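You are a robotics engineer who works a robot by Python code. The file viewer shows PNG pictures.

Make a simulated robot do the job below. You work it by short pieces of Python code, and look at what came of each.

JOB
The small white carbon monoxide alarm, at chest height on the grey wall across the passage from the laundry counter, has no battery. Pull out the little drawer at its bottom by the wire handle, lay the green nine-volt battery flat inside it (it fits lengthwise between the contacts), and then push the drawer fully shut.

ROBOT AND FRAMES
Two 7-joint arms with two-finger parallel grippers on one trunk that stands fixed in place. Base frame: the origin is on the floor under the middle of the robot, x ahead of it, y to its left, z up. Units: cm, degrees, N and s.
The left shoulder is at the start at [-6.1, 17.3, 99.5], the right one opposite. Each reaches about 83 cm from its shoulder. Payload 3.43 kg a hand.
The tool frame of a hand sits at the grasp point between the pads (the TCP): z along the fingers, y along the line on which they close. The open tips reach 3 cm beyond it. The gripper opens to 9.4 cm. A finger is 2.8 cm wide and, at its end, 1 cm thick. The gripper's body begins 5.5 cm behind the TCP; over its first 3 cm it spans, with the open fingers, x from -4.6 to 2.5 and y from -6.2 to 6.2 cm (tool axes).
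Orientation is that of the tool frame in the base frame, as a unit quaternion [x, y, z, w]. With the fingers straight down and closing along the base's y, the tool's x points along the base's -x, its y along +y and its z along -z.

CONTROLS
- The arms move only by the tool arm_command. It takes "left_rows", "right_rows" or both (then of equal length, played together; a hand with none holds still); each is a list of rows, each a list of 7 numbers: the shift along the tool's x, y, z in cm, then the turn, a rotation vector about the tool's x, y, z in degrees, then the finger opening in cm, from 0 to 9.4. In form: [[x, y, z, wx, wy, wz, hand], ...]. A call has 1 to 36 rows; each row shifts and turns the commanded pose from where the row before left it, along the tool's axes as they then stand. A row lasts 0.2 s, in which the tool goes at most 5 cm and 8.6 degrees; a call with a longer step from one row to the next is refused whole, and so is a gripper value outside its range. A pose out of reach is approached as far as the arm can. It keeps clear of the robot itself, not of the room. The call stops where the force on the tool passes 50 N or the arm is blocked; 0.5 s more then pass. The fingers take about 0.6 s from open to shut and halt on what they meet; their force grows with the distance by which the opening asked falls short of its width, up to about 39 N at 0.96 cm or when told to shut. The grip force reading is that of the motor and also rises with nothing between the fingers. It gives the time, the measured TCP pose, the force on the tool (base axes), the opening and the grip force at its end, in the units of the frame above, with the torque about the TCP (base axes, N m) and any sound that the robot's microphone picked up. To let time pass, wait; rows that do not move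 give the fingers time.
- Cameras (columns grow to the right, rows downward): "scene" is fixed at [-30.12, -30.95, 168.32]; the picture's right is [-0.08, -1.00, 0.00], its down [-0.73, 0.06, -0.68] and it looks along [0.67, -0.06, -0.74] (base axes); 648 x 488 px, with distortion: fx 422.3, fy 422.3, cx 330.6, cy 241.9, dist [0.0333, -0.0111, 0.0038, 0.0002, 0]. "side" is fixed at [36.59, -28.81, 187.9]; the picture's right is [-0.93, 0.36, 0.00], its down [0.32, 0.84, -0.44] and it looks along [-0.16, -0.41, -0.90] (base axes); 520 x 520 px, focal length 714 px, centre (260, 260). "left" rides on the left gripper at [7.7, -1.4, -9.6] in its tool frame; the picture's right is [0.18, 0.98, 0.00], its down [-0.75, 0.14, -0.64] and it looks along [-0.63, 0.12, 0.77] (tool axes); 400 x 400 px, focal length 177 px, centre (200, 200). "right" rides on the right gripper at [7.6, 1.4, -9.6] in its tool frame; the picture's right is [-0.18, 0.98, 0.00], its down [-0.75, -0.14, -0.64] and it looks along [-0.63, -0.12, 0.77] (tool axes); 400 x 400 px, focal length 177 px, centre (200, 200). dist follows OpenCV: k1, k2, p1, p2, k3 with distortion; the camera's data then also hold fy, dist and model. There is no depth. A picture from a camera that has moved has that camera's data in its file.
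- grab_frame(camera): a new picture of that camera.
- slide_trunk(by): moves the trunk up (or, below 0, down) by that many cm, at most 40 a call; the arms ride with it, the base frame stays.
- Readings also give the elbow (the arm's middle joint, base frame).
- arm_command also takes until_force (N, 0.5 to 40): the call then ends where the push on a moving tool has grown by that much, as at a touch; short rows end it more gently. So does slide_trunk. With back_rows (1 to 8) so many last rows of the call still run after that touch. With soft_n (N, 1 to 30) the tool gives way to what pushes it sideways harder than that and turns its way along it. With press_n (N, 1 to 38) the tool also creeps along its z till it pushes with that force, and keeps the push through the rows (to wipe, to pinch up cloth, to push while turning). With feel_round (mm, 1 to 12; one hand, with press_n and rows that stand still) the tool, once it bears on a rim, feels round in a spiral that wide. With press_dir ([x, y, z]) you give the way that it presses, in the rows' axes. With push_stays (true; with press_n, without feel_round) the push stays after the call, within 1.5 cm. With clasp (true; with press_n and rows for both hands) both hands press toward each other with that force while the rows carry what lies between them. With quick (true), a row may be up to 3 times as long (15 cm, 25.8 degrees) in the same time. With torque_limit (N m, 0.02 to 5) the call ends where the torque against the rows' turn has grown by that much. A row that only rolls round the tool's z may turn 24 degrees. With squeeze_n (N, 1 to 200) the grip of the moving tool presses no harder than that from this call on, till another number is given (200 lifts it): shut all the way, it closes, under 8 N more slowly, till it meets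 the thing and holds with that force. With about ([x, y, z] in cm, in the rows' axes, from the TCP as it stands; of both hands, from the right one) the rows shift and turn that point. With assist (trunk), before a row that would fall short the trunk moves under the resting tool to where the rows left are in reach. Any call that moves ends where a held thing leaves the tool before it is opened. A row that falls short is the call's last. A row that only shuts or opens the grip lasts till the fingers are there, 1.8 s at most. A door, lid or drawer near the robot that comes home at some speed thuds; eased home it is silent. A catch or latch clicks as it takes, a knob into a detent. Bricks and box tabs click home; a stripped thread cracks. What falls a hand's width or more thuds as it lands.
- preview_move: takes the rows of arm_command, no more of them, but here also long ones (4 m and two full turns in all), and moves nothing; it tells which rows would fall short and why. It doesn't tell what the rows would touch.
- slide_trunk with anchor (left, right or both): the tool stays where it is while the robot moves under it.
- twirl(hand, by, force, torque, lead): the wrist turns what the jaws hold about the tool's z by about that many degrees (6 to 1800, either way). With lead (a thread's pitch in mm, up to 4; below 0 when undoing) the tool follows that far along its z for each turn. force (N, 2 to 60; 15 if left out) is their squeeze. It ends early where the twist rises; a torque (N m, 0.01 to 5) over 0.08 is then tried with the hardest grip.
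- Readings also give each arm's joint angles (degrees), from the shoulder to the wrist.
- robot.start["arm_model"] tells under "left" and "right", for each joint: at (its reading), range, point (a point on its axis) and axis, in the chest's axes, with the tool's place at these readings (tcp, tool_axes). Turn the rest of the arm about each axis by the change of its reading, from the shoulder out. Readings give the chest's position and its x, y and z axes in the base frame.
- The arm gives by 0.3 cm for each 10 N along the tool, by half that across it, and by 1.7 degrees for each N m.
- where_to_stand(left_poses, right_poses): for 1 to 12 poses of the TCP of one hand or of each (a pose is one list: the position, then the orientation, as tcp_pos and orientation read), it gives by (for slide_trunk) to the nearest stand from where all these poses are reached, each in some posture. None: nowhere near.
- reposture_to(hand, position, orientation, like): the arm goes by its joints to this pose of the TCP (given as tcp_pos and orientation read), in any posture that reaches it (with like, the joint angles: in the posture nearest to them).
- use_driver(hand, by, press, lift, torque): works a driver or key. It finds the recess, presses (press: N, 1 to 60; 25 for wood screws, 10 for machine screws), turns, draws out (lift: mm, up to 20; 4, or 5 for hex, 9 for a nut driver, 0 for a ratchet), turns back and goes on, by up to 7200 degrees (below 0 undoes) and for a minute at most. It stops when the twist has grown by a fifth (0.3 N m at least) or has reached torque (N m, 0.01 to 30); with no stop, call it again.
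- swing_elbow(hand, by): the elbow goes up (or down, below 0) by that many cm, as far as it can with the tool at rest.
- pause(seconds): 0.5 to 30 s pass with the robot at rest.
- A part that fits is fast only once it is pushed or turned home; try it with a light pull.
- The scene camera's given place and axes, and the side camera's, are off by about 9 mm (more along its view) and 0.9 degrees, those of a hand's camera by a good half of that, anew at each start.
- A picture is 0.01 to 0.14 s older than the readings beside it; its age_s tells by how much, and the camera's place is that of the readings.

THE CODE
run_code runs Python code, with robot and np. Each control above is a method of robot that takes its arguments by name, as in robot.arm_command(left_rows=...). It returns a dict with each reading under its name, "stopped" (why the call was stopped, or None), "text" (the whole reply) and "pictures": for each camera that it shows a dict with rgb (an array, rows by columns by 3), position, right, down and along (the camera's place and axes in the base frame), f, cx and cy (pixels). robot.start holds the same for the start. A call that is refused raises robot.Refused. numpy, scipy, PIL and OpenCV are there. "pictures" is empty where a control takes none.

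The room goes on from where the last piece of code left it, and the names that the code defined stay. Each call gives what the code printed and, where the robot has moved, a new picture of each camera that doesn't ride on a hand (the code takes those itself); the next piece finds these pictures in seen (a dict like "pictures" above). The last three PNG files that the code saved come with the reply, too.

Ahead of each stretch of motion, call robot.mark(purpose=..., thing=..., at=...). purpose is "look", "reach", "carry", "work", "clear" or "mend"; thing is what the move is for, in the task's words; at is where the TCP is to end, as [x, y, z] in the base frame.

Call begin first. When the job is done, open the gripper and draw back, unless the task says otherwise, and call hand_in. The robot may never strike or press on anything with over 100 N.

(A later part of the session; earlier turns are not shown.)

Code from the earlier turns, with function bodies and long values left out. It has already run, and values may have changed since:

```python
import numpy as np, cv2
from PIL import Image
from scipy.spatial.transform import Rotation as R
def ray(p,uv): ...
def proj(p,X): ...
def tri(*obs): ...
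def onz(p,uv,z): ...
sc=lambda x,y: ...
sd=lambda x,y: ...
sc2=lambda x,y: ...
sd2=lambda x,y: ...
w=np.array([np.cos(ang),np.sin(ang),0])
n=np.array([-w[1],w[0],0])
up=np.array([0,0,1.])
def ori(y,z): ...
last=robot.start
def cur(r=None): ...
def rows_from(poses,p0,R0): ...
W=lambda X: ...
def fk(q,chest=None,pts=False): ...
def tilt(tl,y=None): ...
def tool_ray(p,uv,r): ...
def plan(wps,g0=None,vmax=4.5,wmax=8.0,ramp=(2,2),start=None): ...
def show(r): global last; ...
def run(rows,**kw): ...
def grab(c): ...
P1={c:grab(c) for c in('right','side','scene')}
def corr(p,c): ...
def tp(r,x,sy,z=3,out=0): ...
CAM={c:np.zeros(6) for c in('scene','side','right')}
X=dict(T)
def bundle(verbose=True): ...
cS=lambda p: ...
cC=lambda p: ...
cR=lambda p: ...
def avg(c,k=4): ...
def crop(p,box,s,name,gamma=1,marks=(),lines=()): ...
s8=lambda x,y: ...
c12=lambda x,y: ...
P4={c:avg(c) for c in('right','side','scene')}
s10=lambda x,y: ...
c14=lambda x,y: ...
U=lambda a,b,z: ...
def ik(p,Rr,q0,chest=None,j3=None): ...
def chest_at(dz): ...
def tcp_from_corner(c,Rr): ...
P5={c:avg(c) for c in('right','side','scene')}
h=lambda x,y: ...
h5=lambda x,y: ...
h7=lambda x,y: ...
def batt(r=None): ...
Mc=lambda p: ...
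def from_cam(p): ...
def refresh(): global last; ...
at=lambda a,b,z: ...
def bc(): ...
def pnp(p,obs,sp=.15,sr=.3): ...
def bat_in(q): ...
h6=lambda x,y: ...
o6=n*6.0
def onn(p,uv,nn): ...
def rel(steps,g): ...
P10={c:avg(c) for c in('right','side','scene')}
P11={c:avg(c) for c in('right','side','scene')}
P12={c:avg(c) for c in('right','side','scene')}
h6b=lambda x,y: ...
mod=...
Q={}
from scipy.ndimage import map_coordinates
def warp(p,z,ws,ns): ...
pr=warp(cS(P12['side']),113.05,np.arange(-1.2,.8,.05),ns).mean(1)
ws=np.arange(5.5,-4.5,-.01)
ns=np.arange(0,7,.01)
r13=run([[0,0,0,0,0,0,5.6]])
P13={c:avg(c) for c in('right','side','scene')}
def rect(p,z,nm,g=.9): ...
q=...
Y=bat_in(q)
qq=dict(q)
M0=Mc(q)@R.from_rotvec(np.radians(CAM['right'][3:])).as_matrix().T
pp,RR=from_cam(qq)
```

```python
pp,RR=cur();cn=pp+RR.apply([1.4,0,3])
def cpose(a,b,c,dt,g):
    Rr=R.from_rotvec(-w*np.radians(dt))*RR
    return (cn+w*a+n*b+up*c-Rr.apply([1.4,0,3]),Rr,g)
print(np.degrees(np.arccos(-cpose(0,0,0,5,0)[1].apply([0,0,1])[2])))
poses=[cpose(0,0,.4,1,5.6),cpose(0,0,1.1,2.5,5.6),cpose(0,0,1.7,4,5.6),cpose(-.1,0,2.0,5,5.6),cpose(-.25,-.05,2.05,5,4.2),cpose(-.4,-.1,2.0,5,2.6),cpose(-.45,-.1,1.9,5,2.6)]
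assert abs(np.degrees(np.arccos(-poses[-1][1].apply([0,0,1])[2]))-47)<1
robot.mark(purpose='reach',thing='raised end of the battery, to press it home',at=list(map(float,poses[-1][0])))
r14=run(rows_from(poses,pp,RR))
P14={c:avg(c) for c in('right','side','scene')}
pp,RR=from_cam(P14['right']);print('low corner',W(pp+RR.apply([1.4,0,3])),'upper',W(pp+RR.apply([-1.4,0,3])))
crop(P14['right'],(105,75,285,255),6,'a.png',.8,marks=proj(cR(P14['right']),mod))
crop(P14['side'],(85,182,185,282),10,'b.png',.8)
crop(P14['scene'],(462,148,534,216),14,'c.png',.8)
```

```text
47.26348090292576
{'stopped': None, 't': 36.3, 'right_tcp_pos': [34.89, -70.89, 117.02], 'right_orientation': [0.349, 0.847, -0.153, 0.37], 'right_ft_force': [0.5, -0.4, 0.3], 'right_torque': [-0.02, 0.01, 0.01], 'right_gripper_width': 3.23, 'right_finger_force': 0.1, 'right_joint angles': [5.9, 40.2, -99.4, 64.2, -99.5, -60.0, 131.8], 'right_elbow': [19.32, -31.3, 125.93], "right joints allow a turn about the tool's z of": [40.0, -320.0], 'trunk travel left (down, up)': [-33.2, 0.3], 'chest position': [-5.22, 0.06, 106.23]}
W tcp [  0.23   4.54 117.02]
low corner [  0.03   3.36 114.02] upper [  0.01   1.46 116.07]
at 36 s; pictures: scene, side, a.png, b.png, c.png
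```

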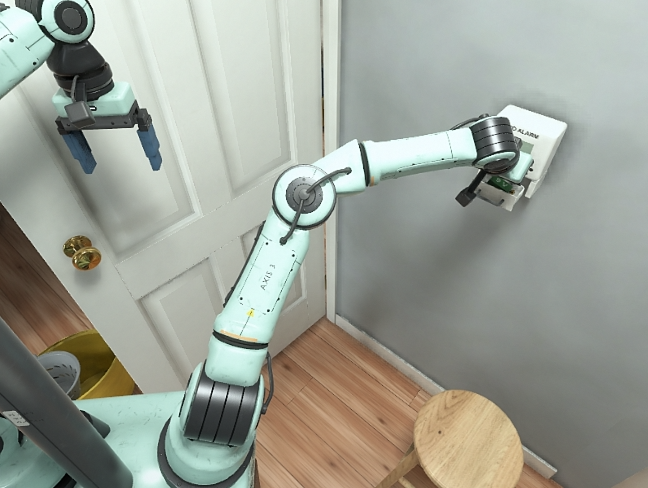

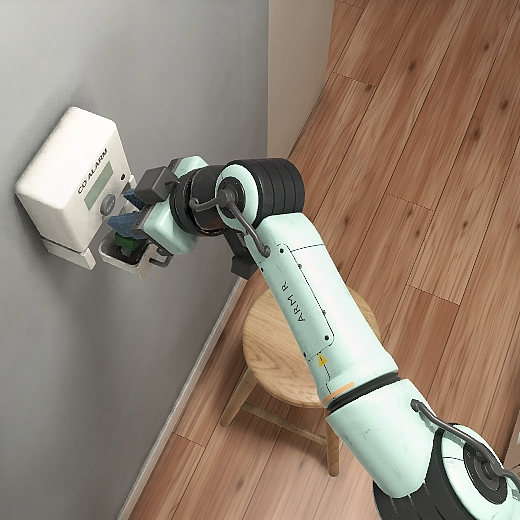

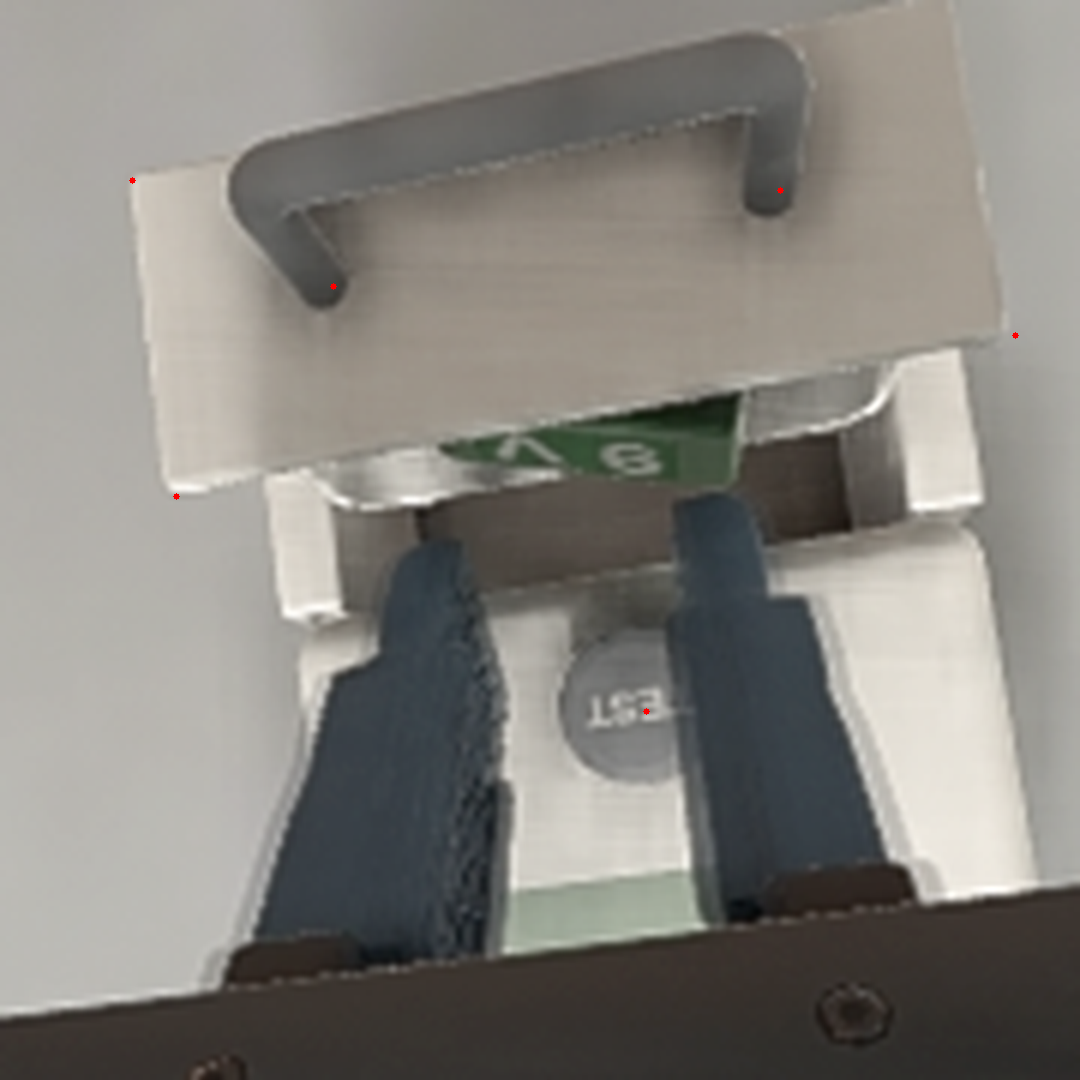

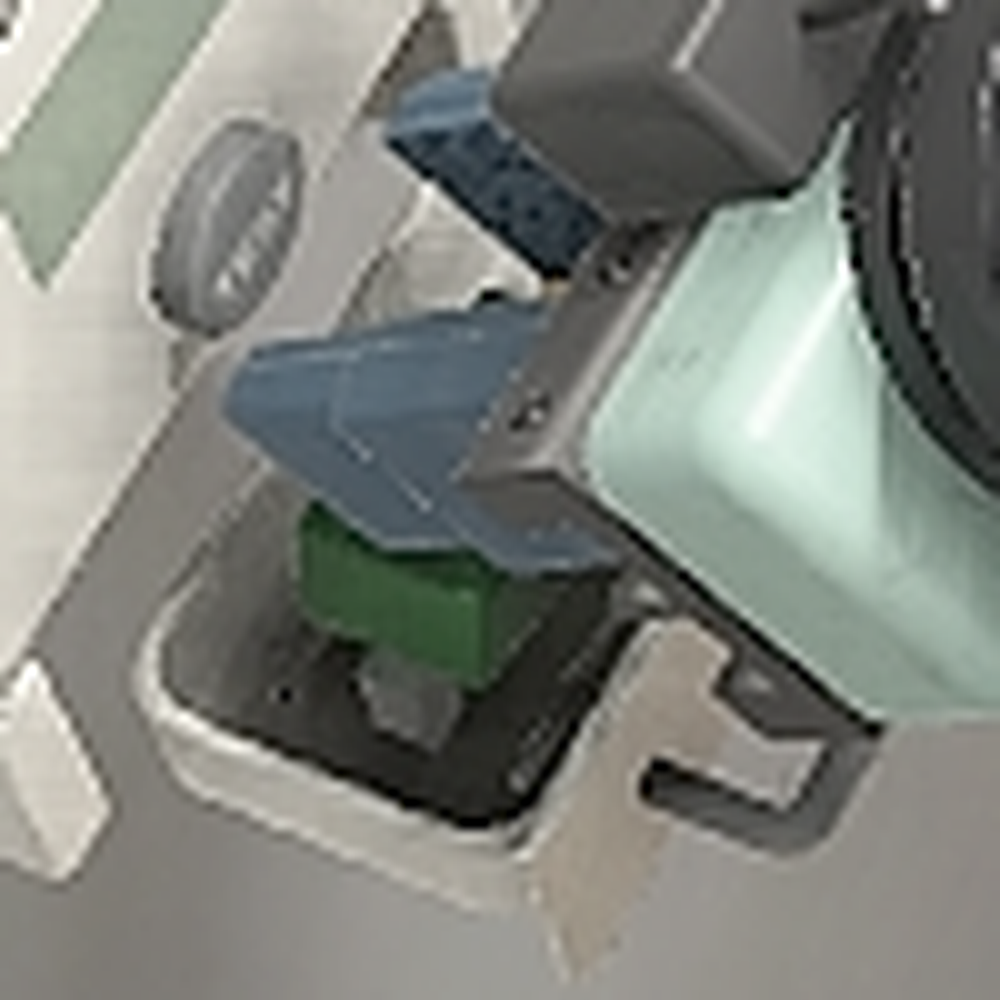

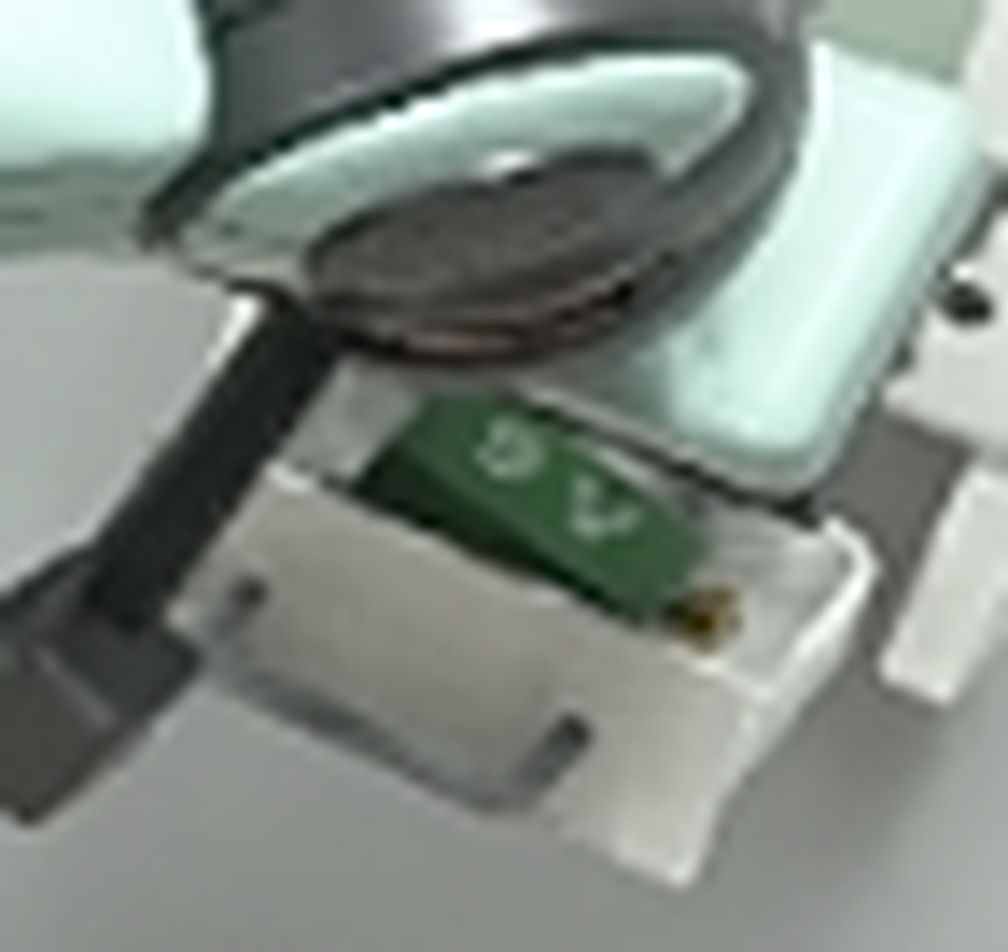

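```python
pp,RR=cur()
robot.mark(purpose='work',thing='battery, pressed flat between the contacts',at=list(map(float,pp-up*1.85)))
r15=run(rel([(0,-0.005*i,-.14*(i+1)) for i in range(16)],2.6),until_force=15)
print([l for l in r15['text'].split('\n') if not l.startswith(('left','right'))])
P15={c:avg(c) for c in('side','scene','right')}
pp,RR=from_cam(P15['right']);print('low corner',W(pp+RR.apply([1.4,0,3])),'upper',W(pp+RR.apply([-1.4,0,3])))
crop(P15['right'],(105,75,285,255),6,'a.png',.8,marks=proj(cR(P15['right']),mod))
crop(P15['side'],(85,182,185,282),10,'b.png',.7)
crop(P15['scene'],(462,148,534,216),14,'c.png',.8)
```

```text
{'stopped': None, 't': 39.8, 'right_tcp_pos': [34.76, -70.9, 115.4], 'right_orientation': [0.348, 0.845, -0.157, 0.374], 'right_ft_force': [-0.2, -0.2, 10.1], 'right_torque': [-0.04, -0.13, -0.02], 'right_gripper_width': 2.52, 'right_finger_force': 0.0, 'right_joint angles': [5.3, 40.8, -98.3, 67.4, -97.7, -57.7, 128.8], 'right_elbow': [19.42, -30.95, 125.67], "right joints allow a turn about the tool's z of": [40.0, -320.0], 'trunk travel left (down, up)': [-33.2, 0.3], 'chest position': [-5.27, 0.0, 106.17]}
W tcp [  0.13   4.62 115.4 ]
['t: 39.8', 'trunk travel left (down, up): [-33.2, 0.3]', 'chest position: [-5.27, 0.0, 106.17]', 'chest axes: [[0.9974, 0.0, -0.0725], [0.0, 1.0, -0.0008], [0.0725, 0.0008, 0.9974]]']
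low corner [  0.17   3.22 112.48] upper [  0.16   1.34 114.56]
at 40 s; pictures: scene, side, a.png, b.png, c.png
```

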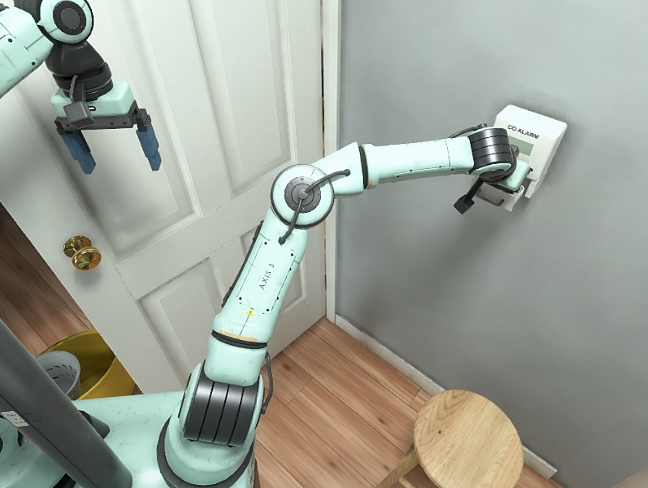

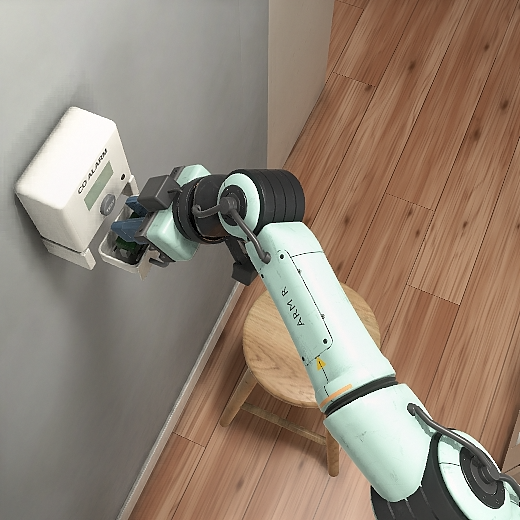

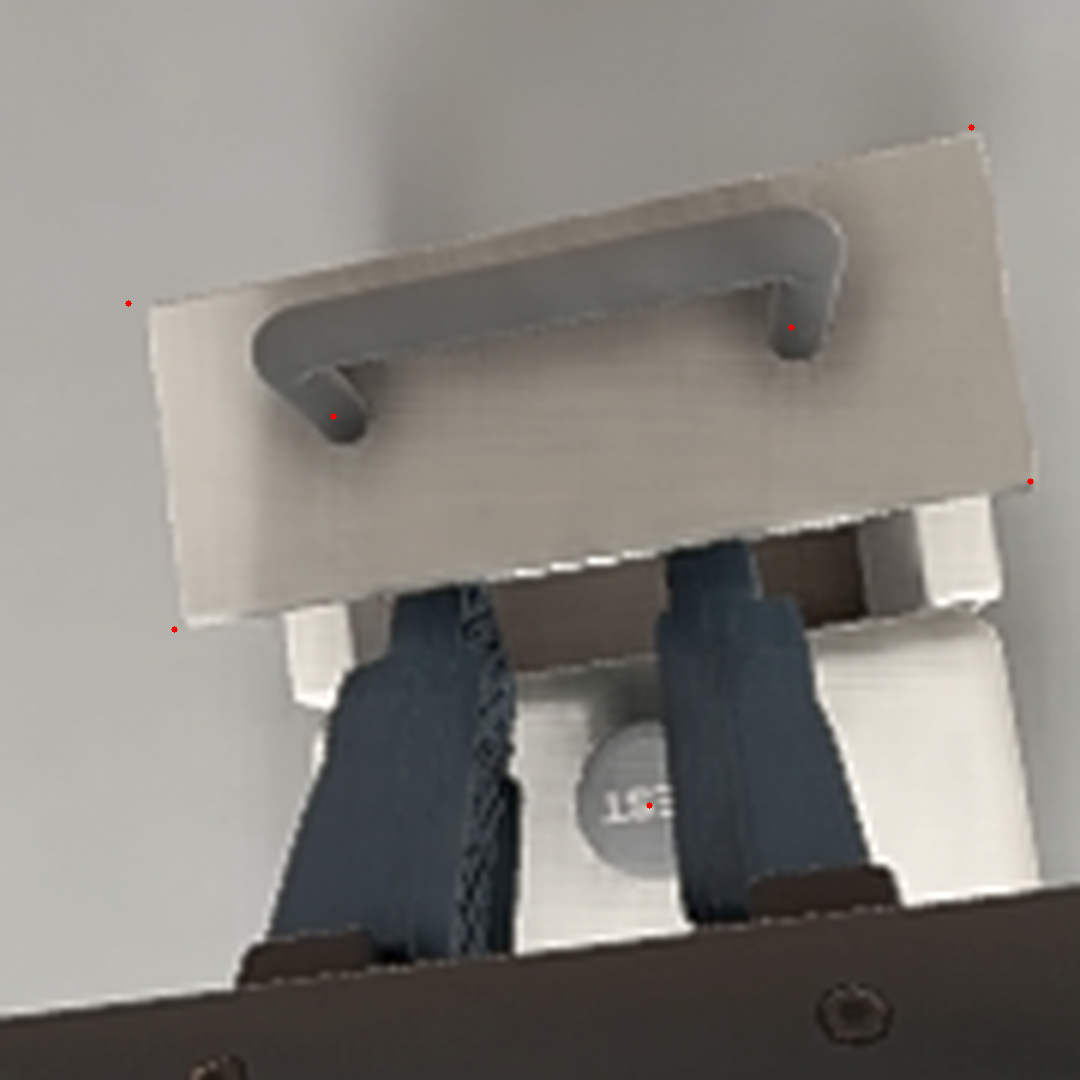

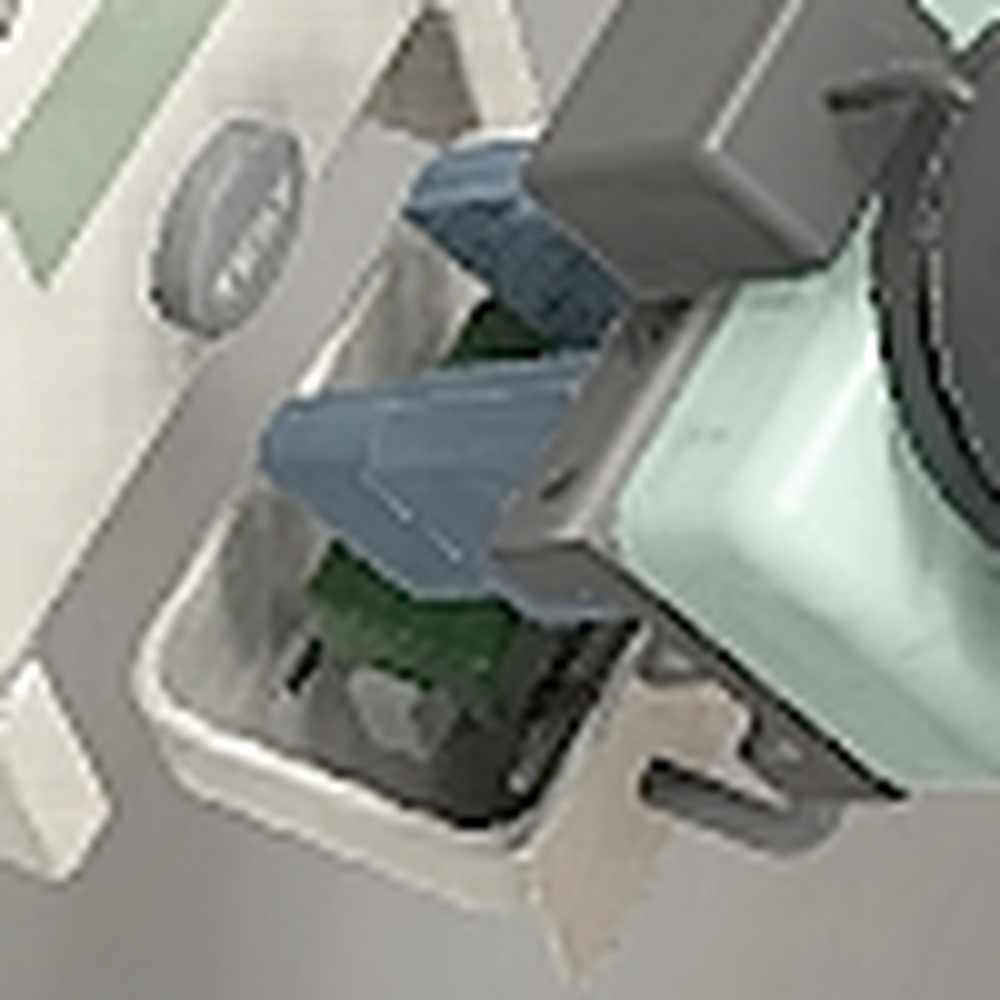

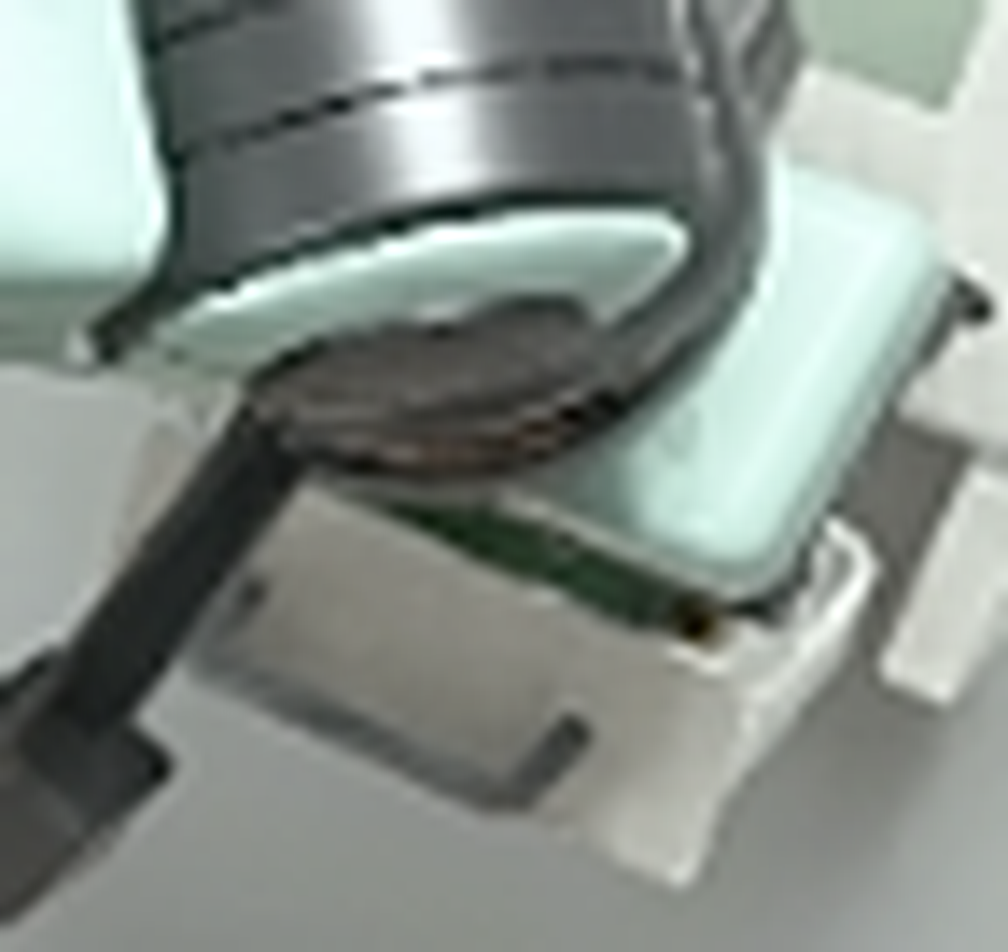

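```python
rect(P15,112.4,'a.png',.7)
def rear_edge(p,z,w0,w1):
    nn=np.arange(1.0,2.6,.02);pr=warp(cS(p['side']),z,np.arange(w0,w1,.03),nn).mean(1)
    return nn[np.argmin(np.gradient(pr[:,0]))]
print([rear_edge(P15,112.4,*r_) for r_ in((2.2,2.7),(-1.5,-1.0))],[rear_edge(P13,112.4,*r_) for r_ in((1.0,1.5),(-1.5,-1.0))])
q=pnp(P15['right'],[(m,np.array((105+u[0]/6,75+u[1]/6))) for m,u in zip(mod,[(147,308),(186,627),(1037,484),(981,129),(346,424),(796,342),(655,800)])])
qq=dict(q);M0=Mc(q)@R.from_rotvec(np.radians(CAM['right'][3:])).as_matrix().T;qq['right'],qq['down'],qq['along']=M0.T;qq['position']=q['position']-M0@CAM['right'][:3]
pp,RR=from_cam(qq);print('tcp',W(pp),'low corner',W(pp+RR.apply([1.4,0,3])),'edge',W(pp+RR.apply([1.4,0,-1])))
tq=np.array(r15['right_torque']);f=np.array(r15['right_ft_force']);r_=np.cross(f,tq)/(f@f)*100;print('push at',W(pp+r_))
```

```text
[np.float64(1.8400000000000007), np.float64(1.8600000000000008)] [np.float64(1.4400000000000004), np.float64(1.2200000000000002)]
pnp [-0.08 -0.03 -0.13 -0.11 -0.16 -0.09] [-0.64  0.01  0.41  0.46 -0.12  0.29 -0.42  0.89  0.02 -0.61  0.5  -1.59
  0.2   0.75]
tcp [  0.09   4.65 115.53] low corner [  0.07   3.36 112.47] edge [  0.1    6.33 115.16]
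push at [  0.71   3.45 115.54]
at 40 s; pictures: a.png
```

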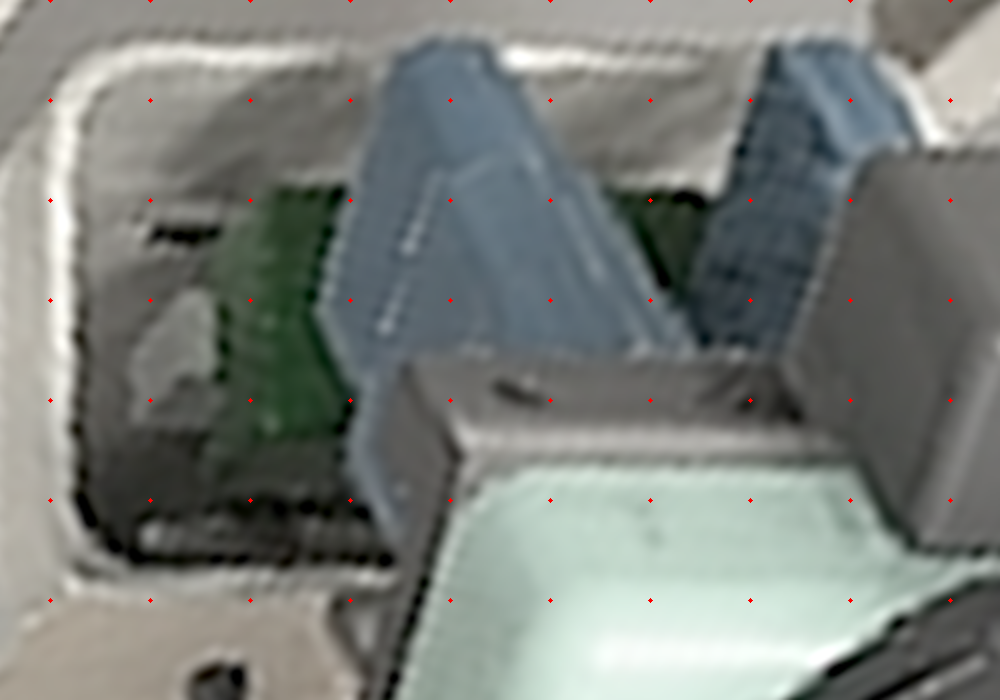

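```python
def cw(a,b,z,tl,g):
    Rr=tilt(tl);return (U(a,b,z)-Rr.apply([1.4,0,3]),Rr,g)
wps=[cw(.15,3.8,114.4,49,2.6),cw(.35,6.6,115.4,60,2.2),cw(.5,10.3,113.7,76,1.6),cw(.5,10.7,110.4,86,1.6)]
rows=plan(wps,g0=2.6,vmax=2.0,wmax=5,ramp=(1,2))
t=robot.preview_move(right_rows=rows+rows_from([cw(.5,2.5,110.4,86,1.6)],*wps[-1][:2]))['text'];print(len(rows),t)
assert t.startswith('every')
rows[0][:3]=list(np.array(rows[0][:3])+cur()[1].inv().apply(up*0.3))  # take up the give of the press
robot.mark(purpose='reach',thing='wire handle, to push the drawer shut',at=list(map(float,wps[-1][0])))
r16=run(rows)
P16={c:avg(c) for c in('scene','side','right')}
pp,RR=from_cam(P16['right']);print('tip',W(pp+RR.apply([0,0,3])))
crop(P16['right'],(80,90,320,330),4,'a.png',.8,marks=proj(cR(P16['right']),mod))
crop(P16['side'],(80,175,220,305),7,'b.png',1)
rect(P16,112.4,'c.png',1)
print([rear_edge(P16,112.4,*r_) for r_ in((2.2,2.7),(.3,.8),(-1.5,-1.0))])
```

```text
11 every row is in reach
{'stopped': None, 't': 42.5, 'right_tcp_pos': [28.73, -64.44, 111.81], 'right_orientation': [0.28, 0.68, -0.258, 0.627], 'right_ft_force': [0.2, 0.3, -0.2], 'right_torque': [-0.02, -0.01, -0.02], 'right_gripper_width': 1.53, 'right_finger_force': 0.1, 'right_joint angles': [-14.2, 37.0, -98.9, 119.6, -27.4, -64.8, 51.2], 'right_elbow': [18.67, -25.22, 129.3], "right joints allow a turn about the tool's z of": [160.0, -300.0], 'trunk travel left (down, up)': [-33.2, 0.3], 'chest position': [-5.15, 0.03, 106.24]}
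W tcp [  0.48  13.45 111.81]
tip [  0.41  10.52 111.58]
[np.float64(1.8200000000000007), np.float64(1.8200000000000007), np.float64(1.8400000000000007)]
at 43 s; pictures: scene, side, a.png, b.png, c.png
```

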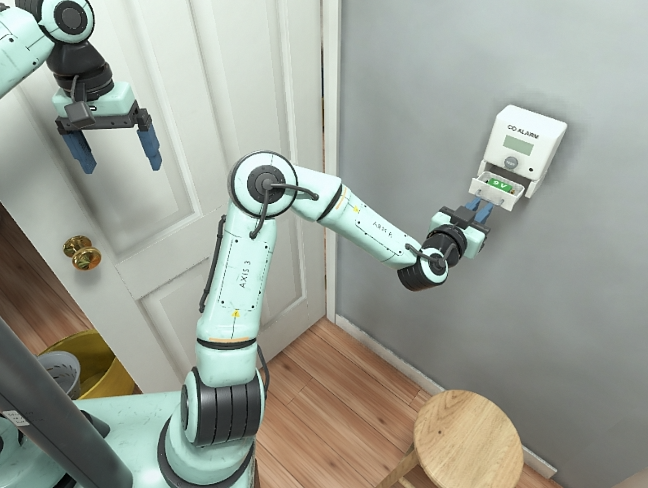

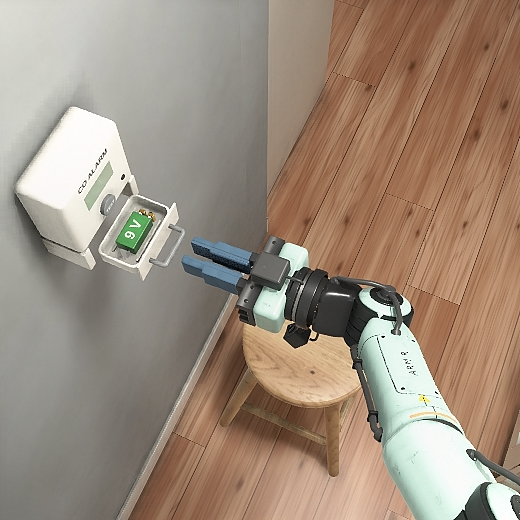

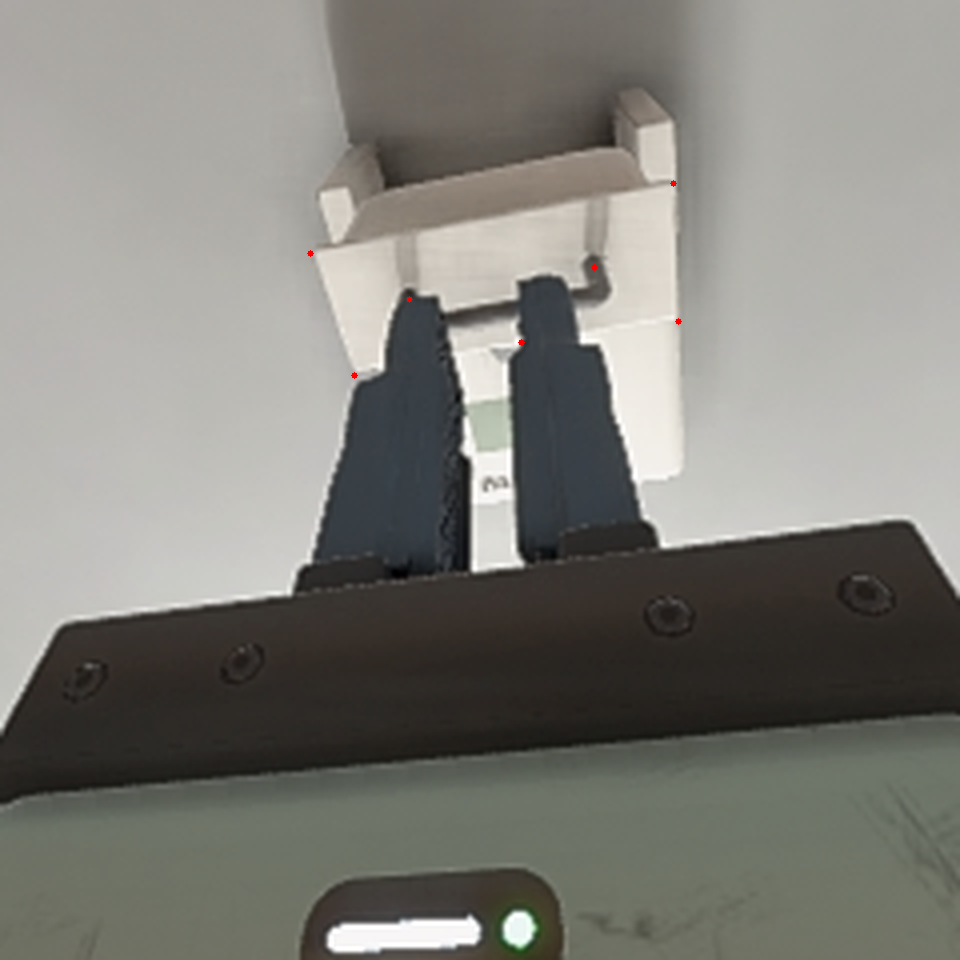

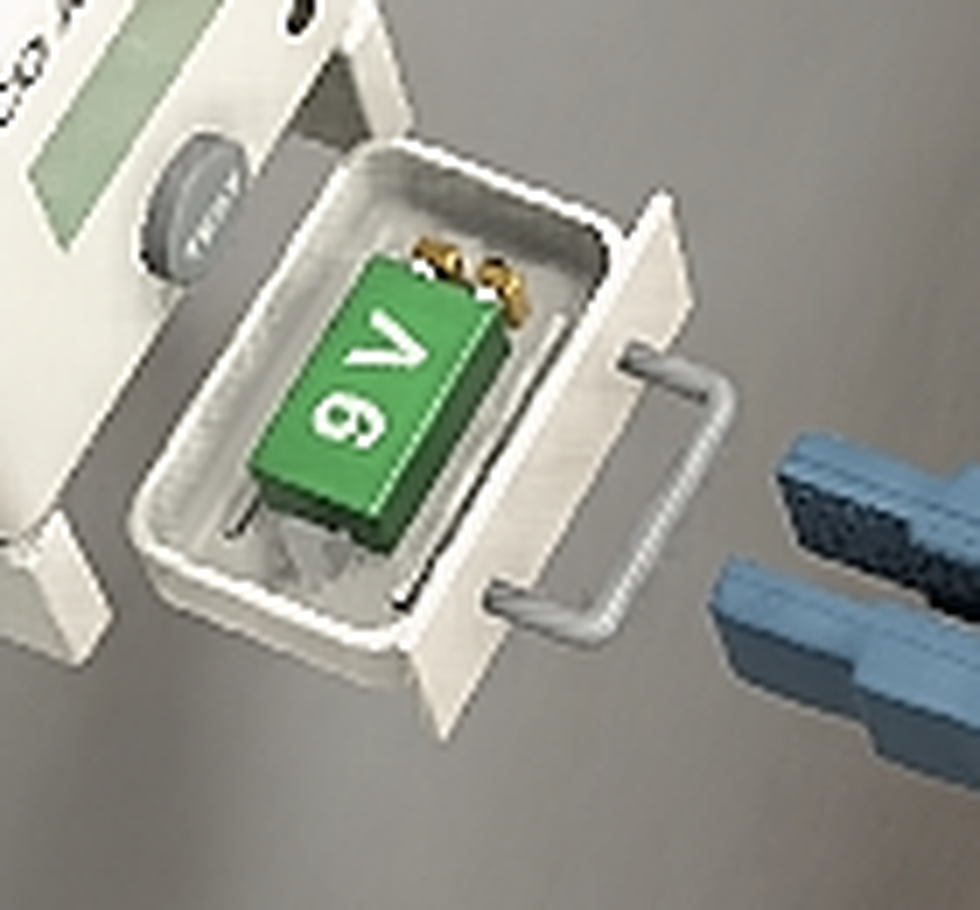

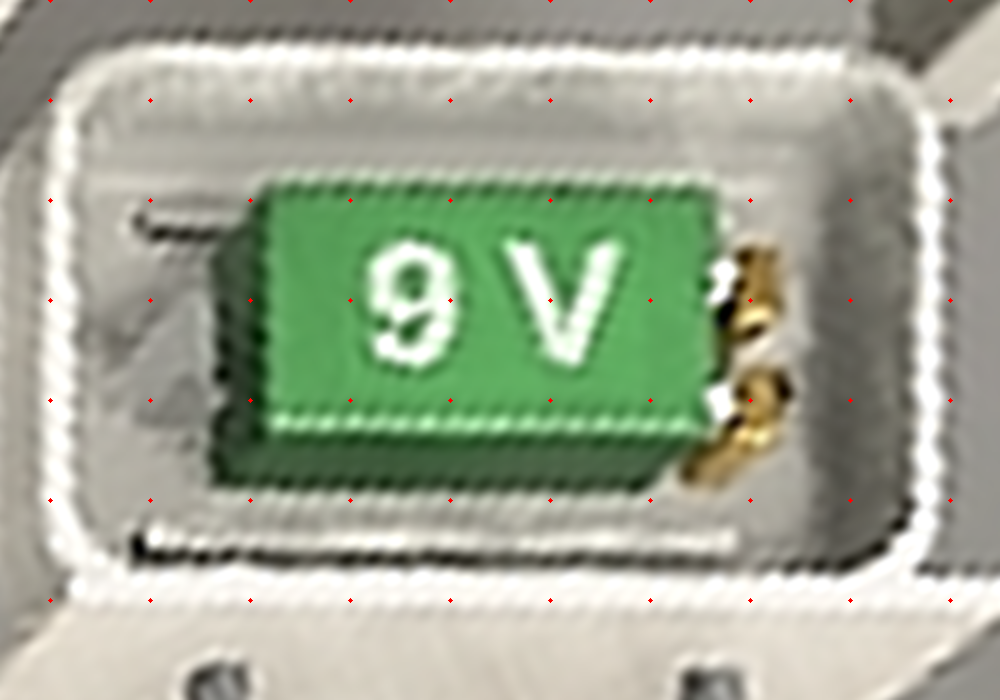

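```python
pp,RR=cur()
ds=np.cumsum([.3]+[.48]*12+[.35,.3]+[.2]*11)
robot.mark(purpose='work',thing='drawer, pushed fully shut',at=list(map(float,pp-n*7.7)))
r17=run(rel([(0.05,-s,min(s,1)*.15) for s in ds],1.6),until_force=14)
print([l for l in r17['text'].split('\n') if not l.startswith(('left','right'))])
P17={c:avg(c) for c in('scene','side','right')}
pp,RR=from_cam(P17['right']);print('tip',W(pp+RR.apply([0,0,3])))
crop(P17['right'],(80,70,320,310),4,'a.png',.8,marks=proj(cR(P17['right']),[m-o6 for m in mod[:6]]))
crop(P17['side'],(70,160,190,280),8,'b.png',1)
crop(P1['side'],(70,160,190,280),8,'c.png',1)
```

```text
{'stopped': "stopped in row 24 (right hand): the force on the tool changed by as much as was asked; the commanded pose now lies on the row's line, as far along as the tool got", 't': 47.9, 'right_tcp_pos': [34.1, -69.67, 112.01], 'right_orientation': [0.28, 0.679, -0.258, 0.628], 'right_ft_force': [-1.8, 1.8, 1.9], 'right_torque': [-0.04, -0.03, -0.02], 'right_gripper_width': 1.53, 'right_finger_force': 0.1, 'right_joint angles': [-2.3, 40.4, -87.9, 102.2, -25.7, -55.6, 56.3], 'right_elbow': [20.47, -28.2, 126.32], "right joints allow a turn about the tool's z of": [150.0, -300.0], 'trunk travel left (down, up)': [-33.2, 0.3], 'chest position': [-5.24, -0.03, 106.11]}
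W tcp [  0.54   5.96 112.01]
['t: 47.9', 'trunk travel left (down, up): [-33.2, 0.3]', 'chest position: [-5.24, -0.03, 106.11]', 'chest axes: [[0.9974, 0.0, -0.0727], [0.0, 1.0, -0.0006], [0.0727, 0.0006, 0.9974]]', "stopped in row 24 (right hand): the force on the tool changed by as much as was asked; the commanded pose now lies on the row's line, as far along as the tool got"]
tip [  0.55   3.01 111.86]
at 48 s; pictures: scene, side, a.png, b.png, c.png
```

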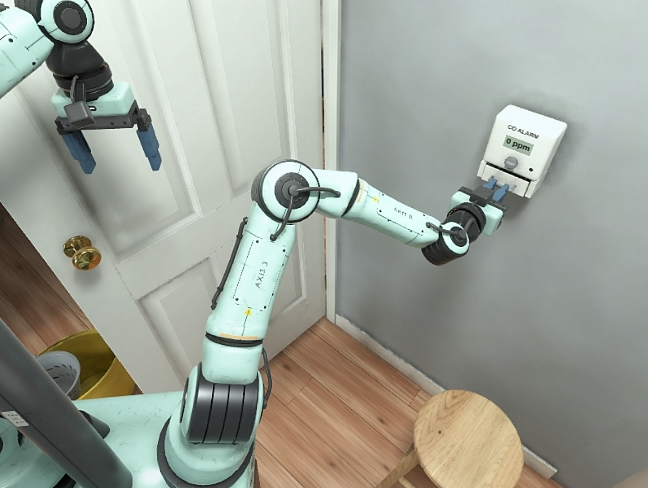

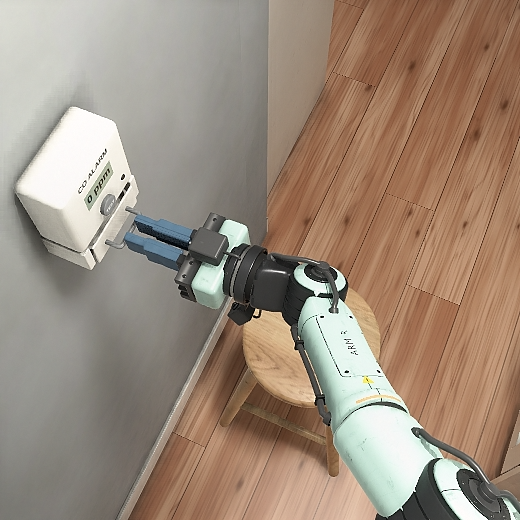

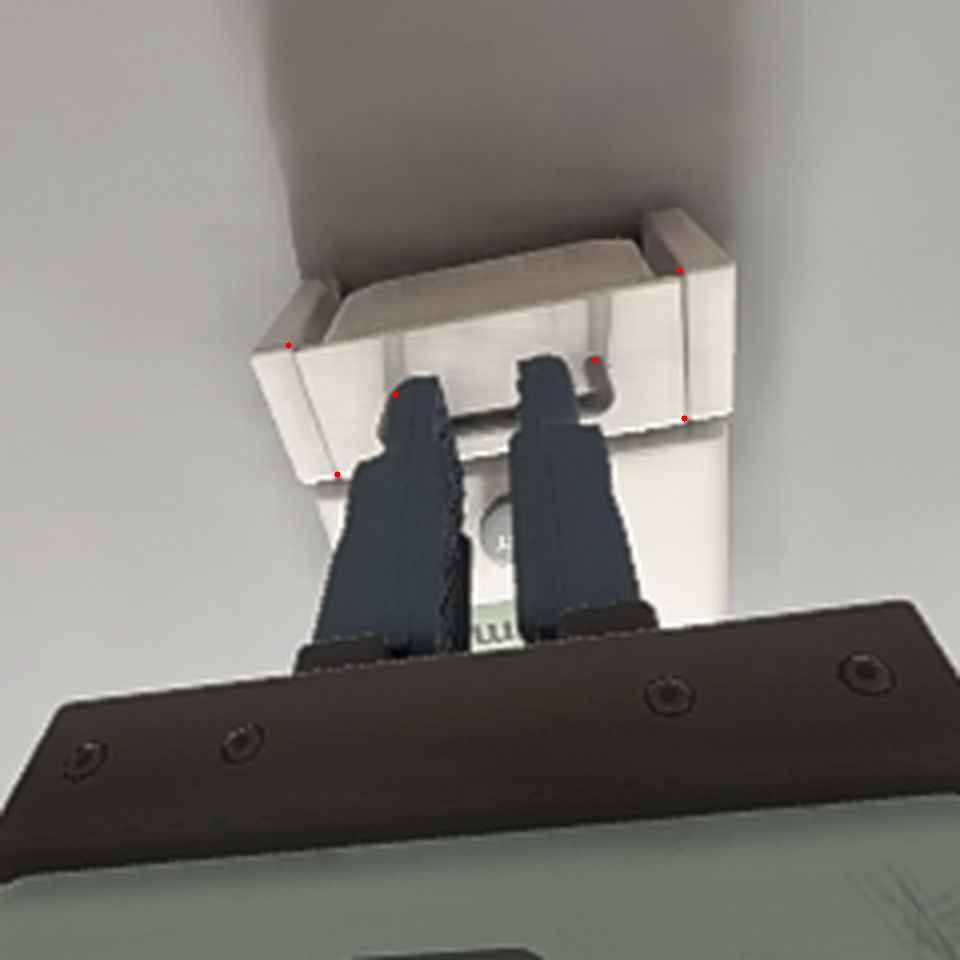

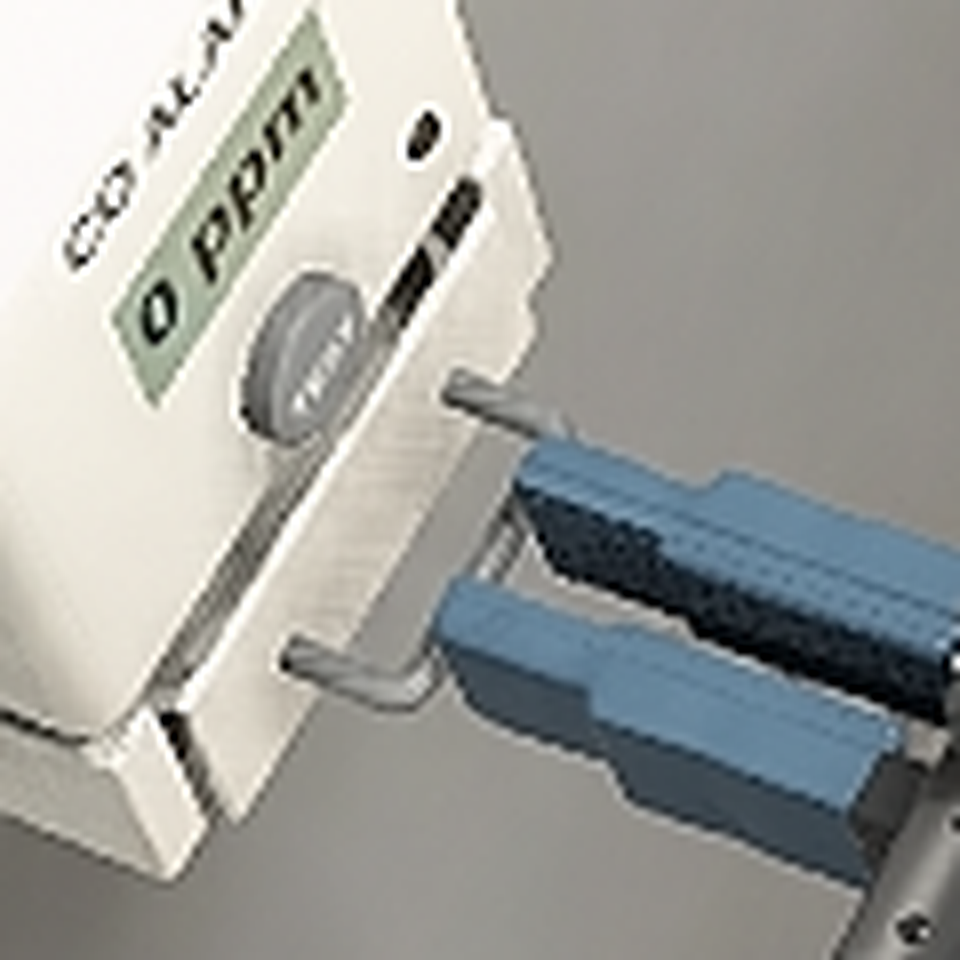

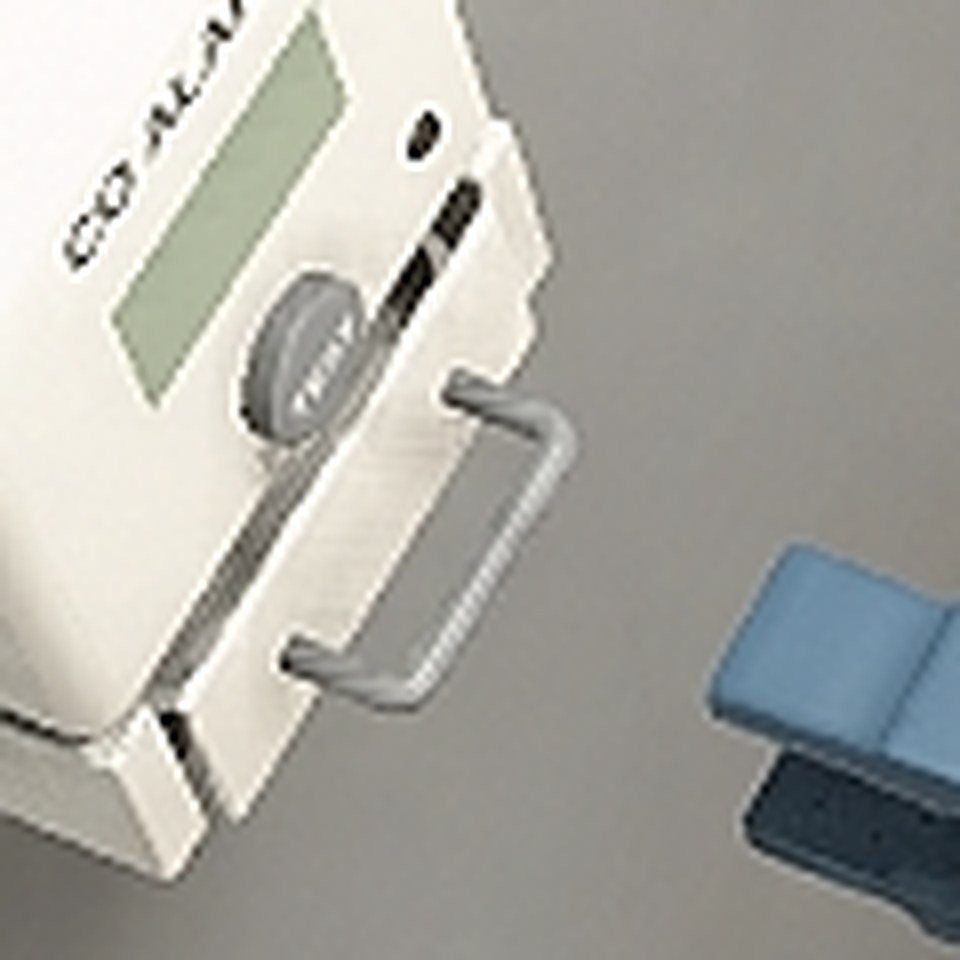

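```python
pp,RR=cur()
end=pp+n*13-up*2
rows=plan([(pp+n*3,RR,1.6),(end,RR,9.4)],g0=1.6,vmax=3,ramp=(1,2))
t=robot.preview_move(right_rows=rows)['text'];print(t);assert t.startswith('every')
robot.mark(purpose='clear',thing='carbon monoxide alarm',at=list(map(float,end)))
r18=run(rows)
P18={c:avg(c) for c in('scene','side')}
crop(P18['side'],(70,160,190,280),8,'a.png',1)
crop(P18['scene'],(460,90,590,220),7,'b.png',1)
```

```text
every row is in reach
{'stopped': None, 't': 49.7, 'right_tcp_pos': [25.06, -60.59, 110.09], 'right_orientation': [0.281, 0.68, -0.256, 0.626], 'right_ft_force': [-0.4, -0.2, 0.7], 'right_torque': [-0.03, -0.01, 0.0], 'right_gripper_width': 9.4, 'right_finger_force': 0.0, 'right_joint angles': [-19.0, 35.4, -103.3, 131.3, -27.5, -72.3, 46.1], 'right_elbow': [17.64, -24.22, 130.56], "right joints allow a turn about the tool's z of": [160.0, -310.0], 'trunk travel left (down, up)': [-33.2, 0.3], 'chest position': [-5.26, 0.05, 106.09]}
W tcp [  0.63  18.77 110.09]
at 50 s; pictures: scene, side, a.png, b.png
```

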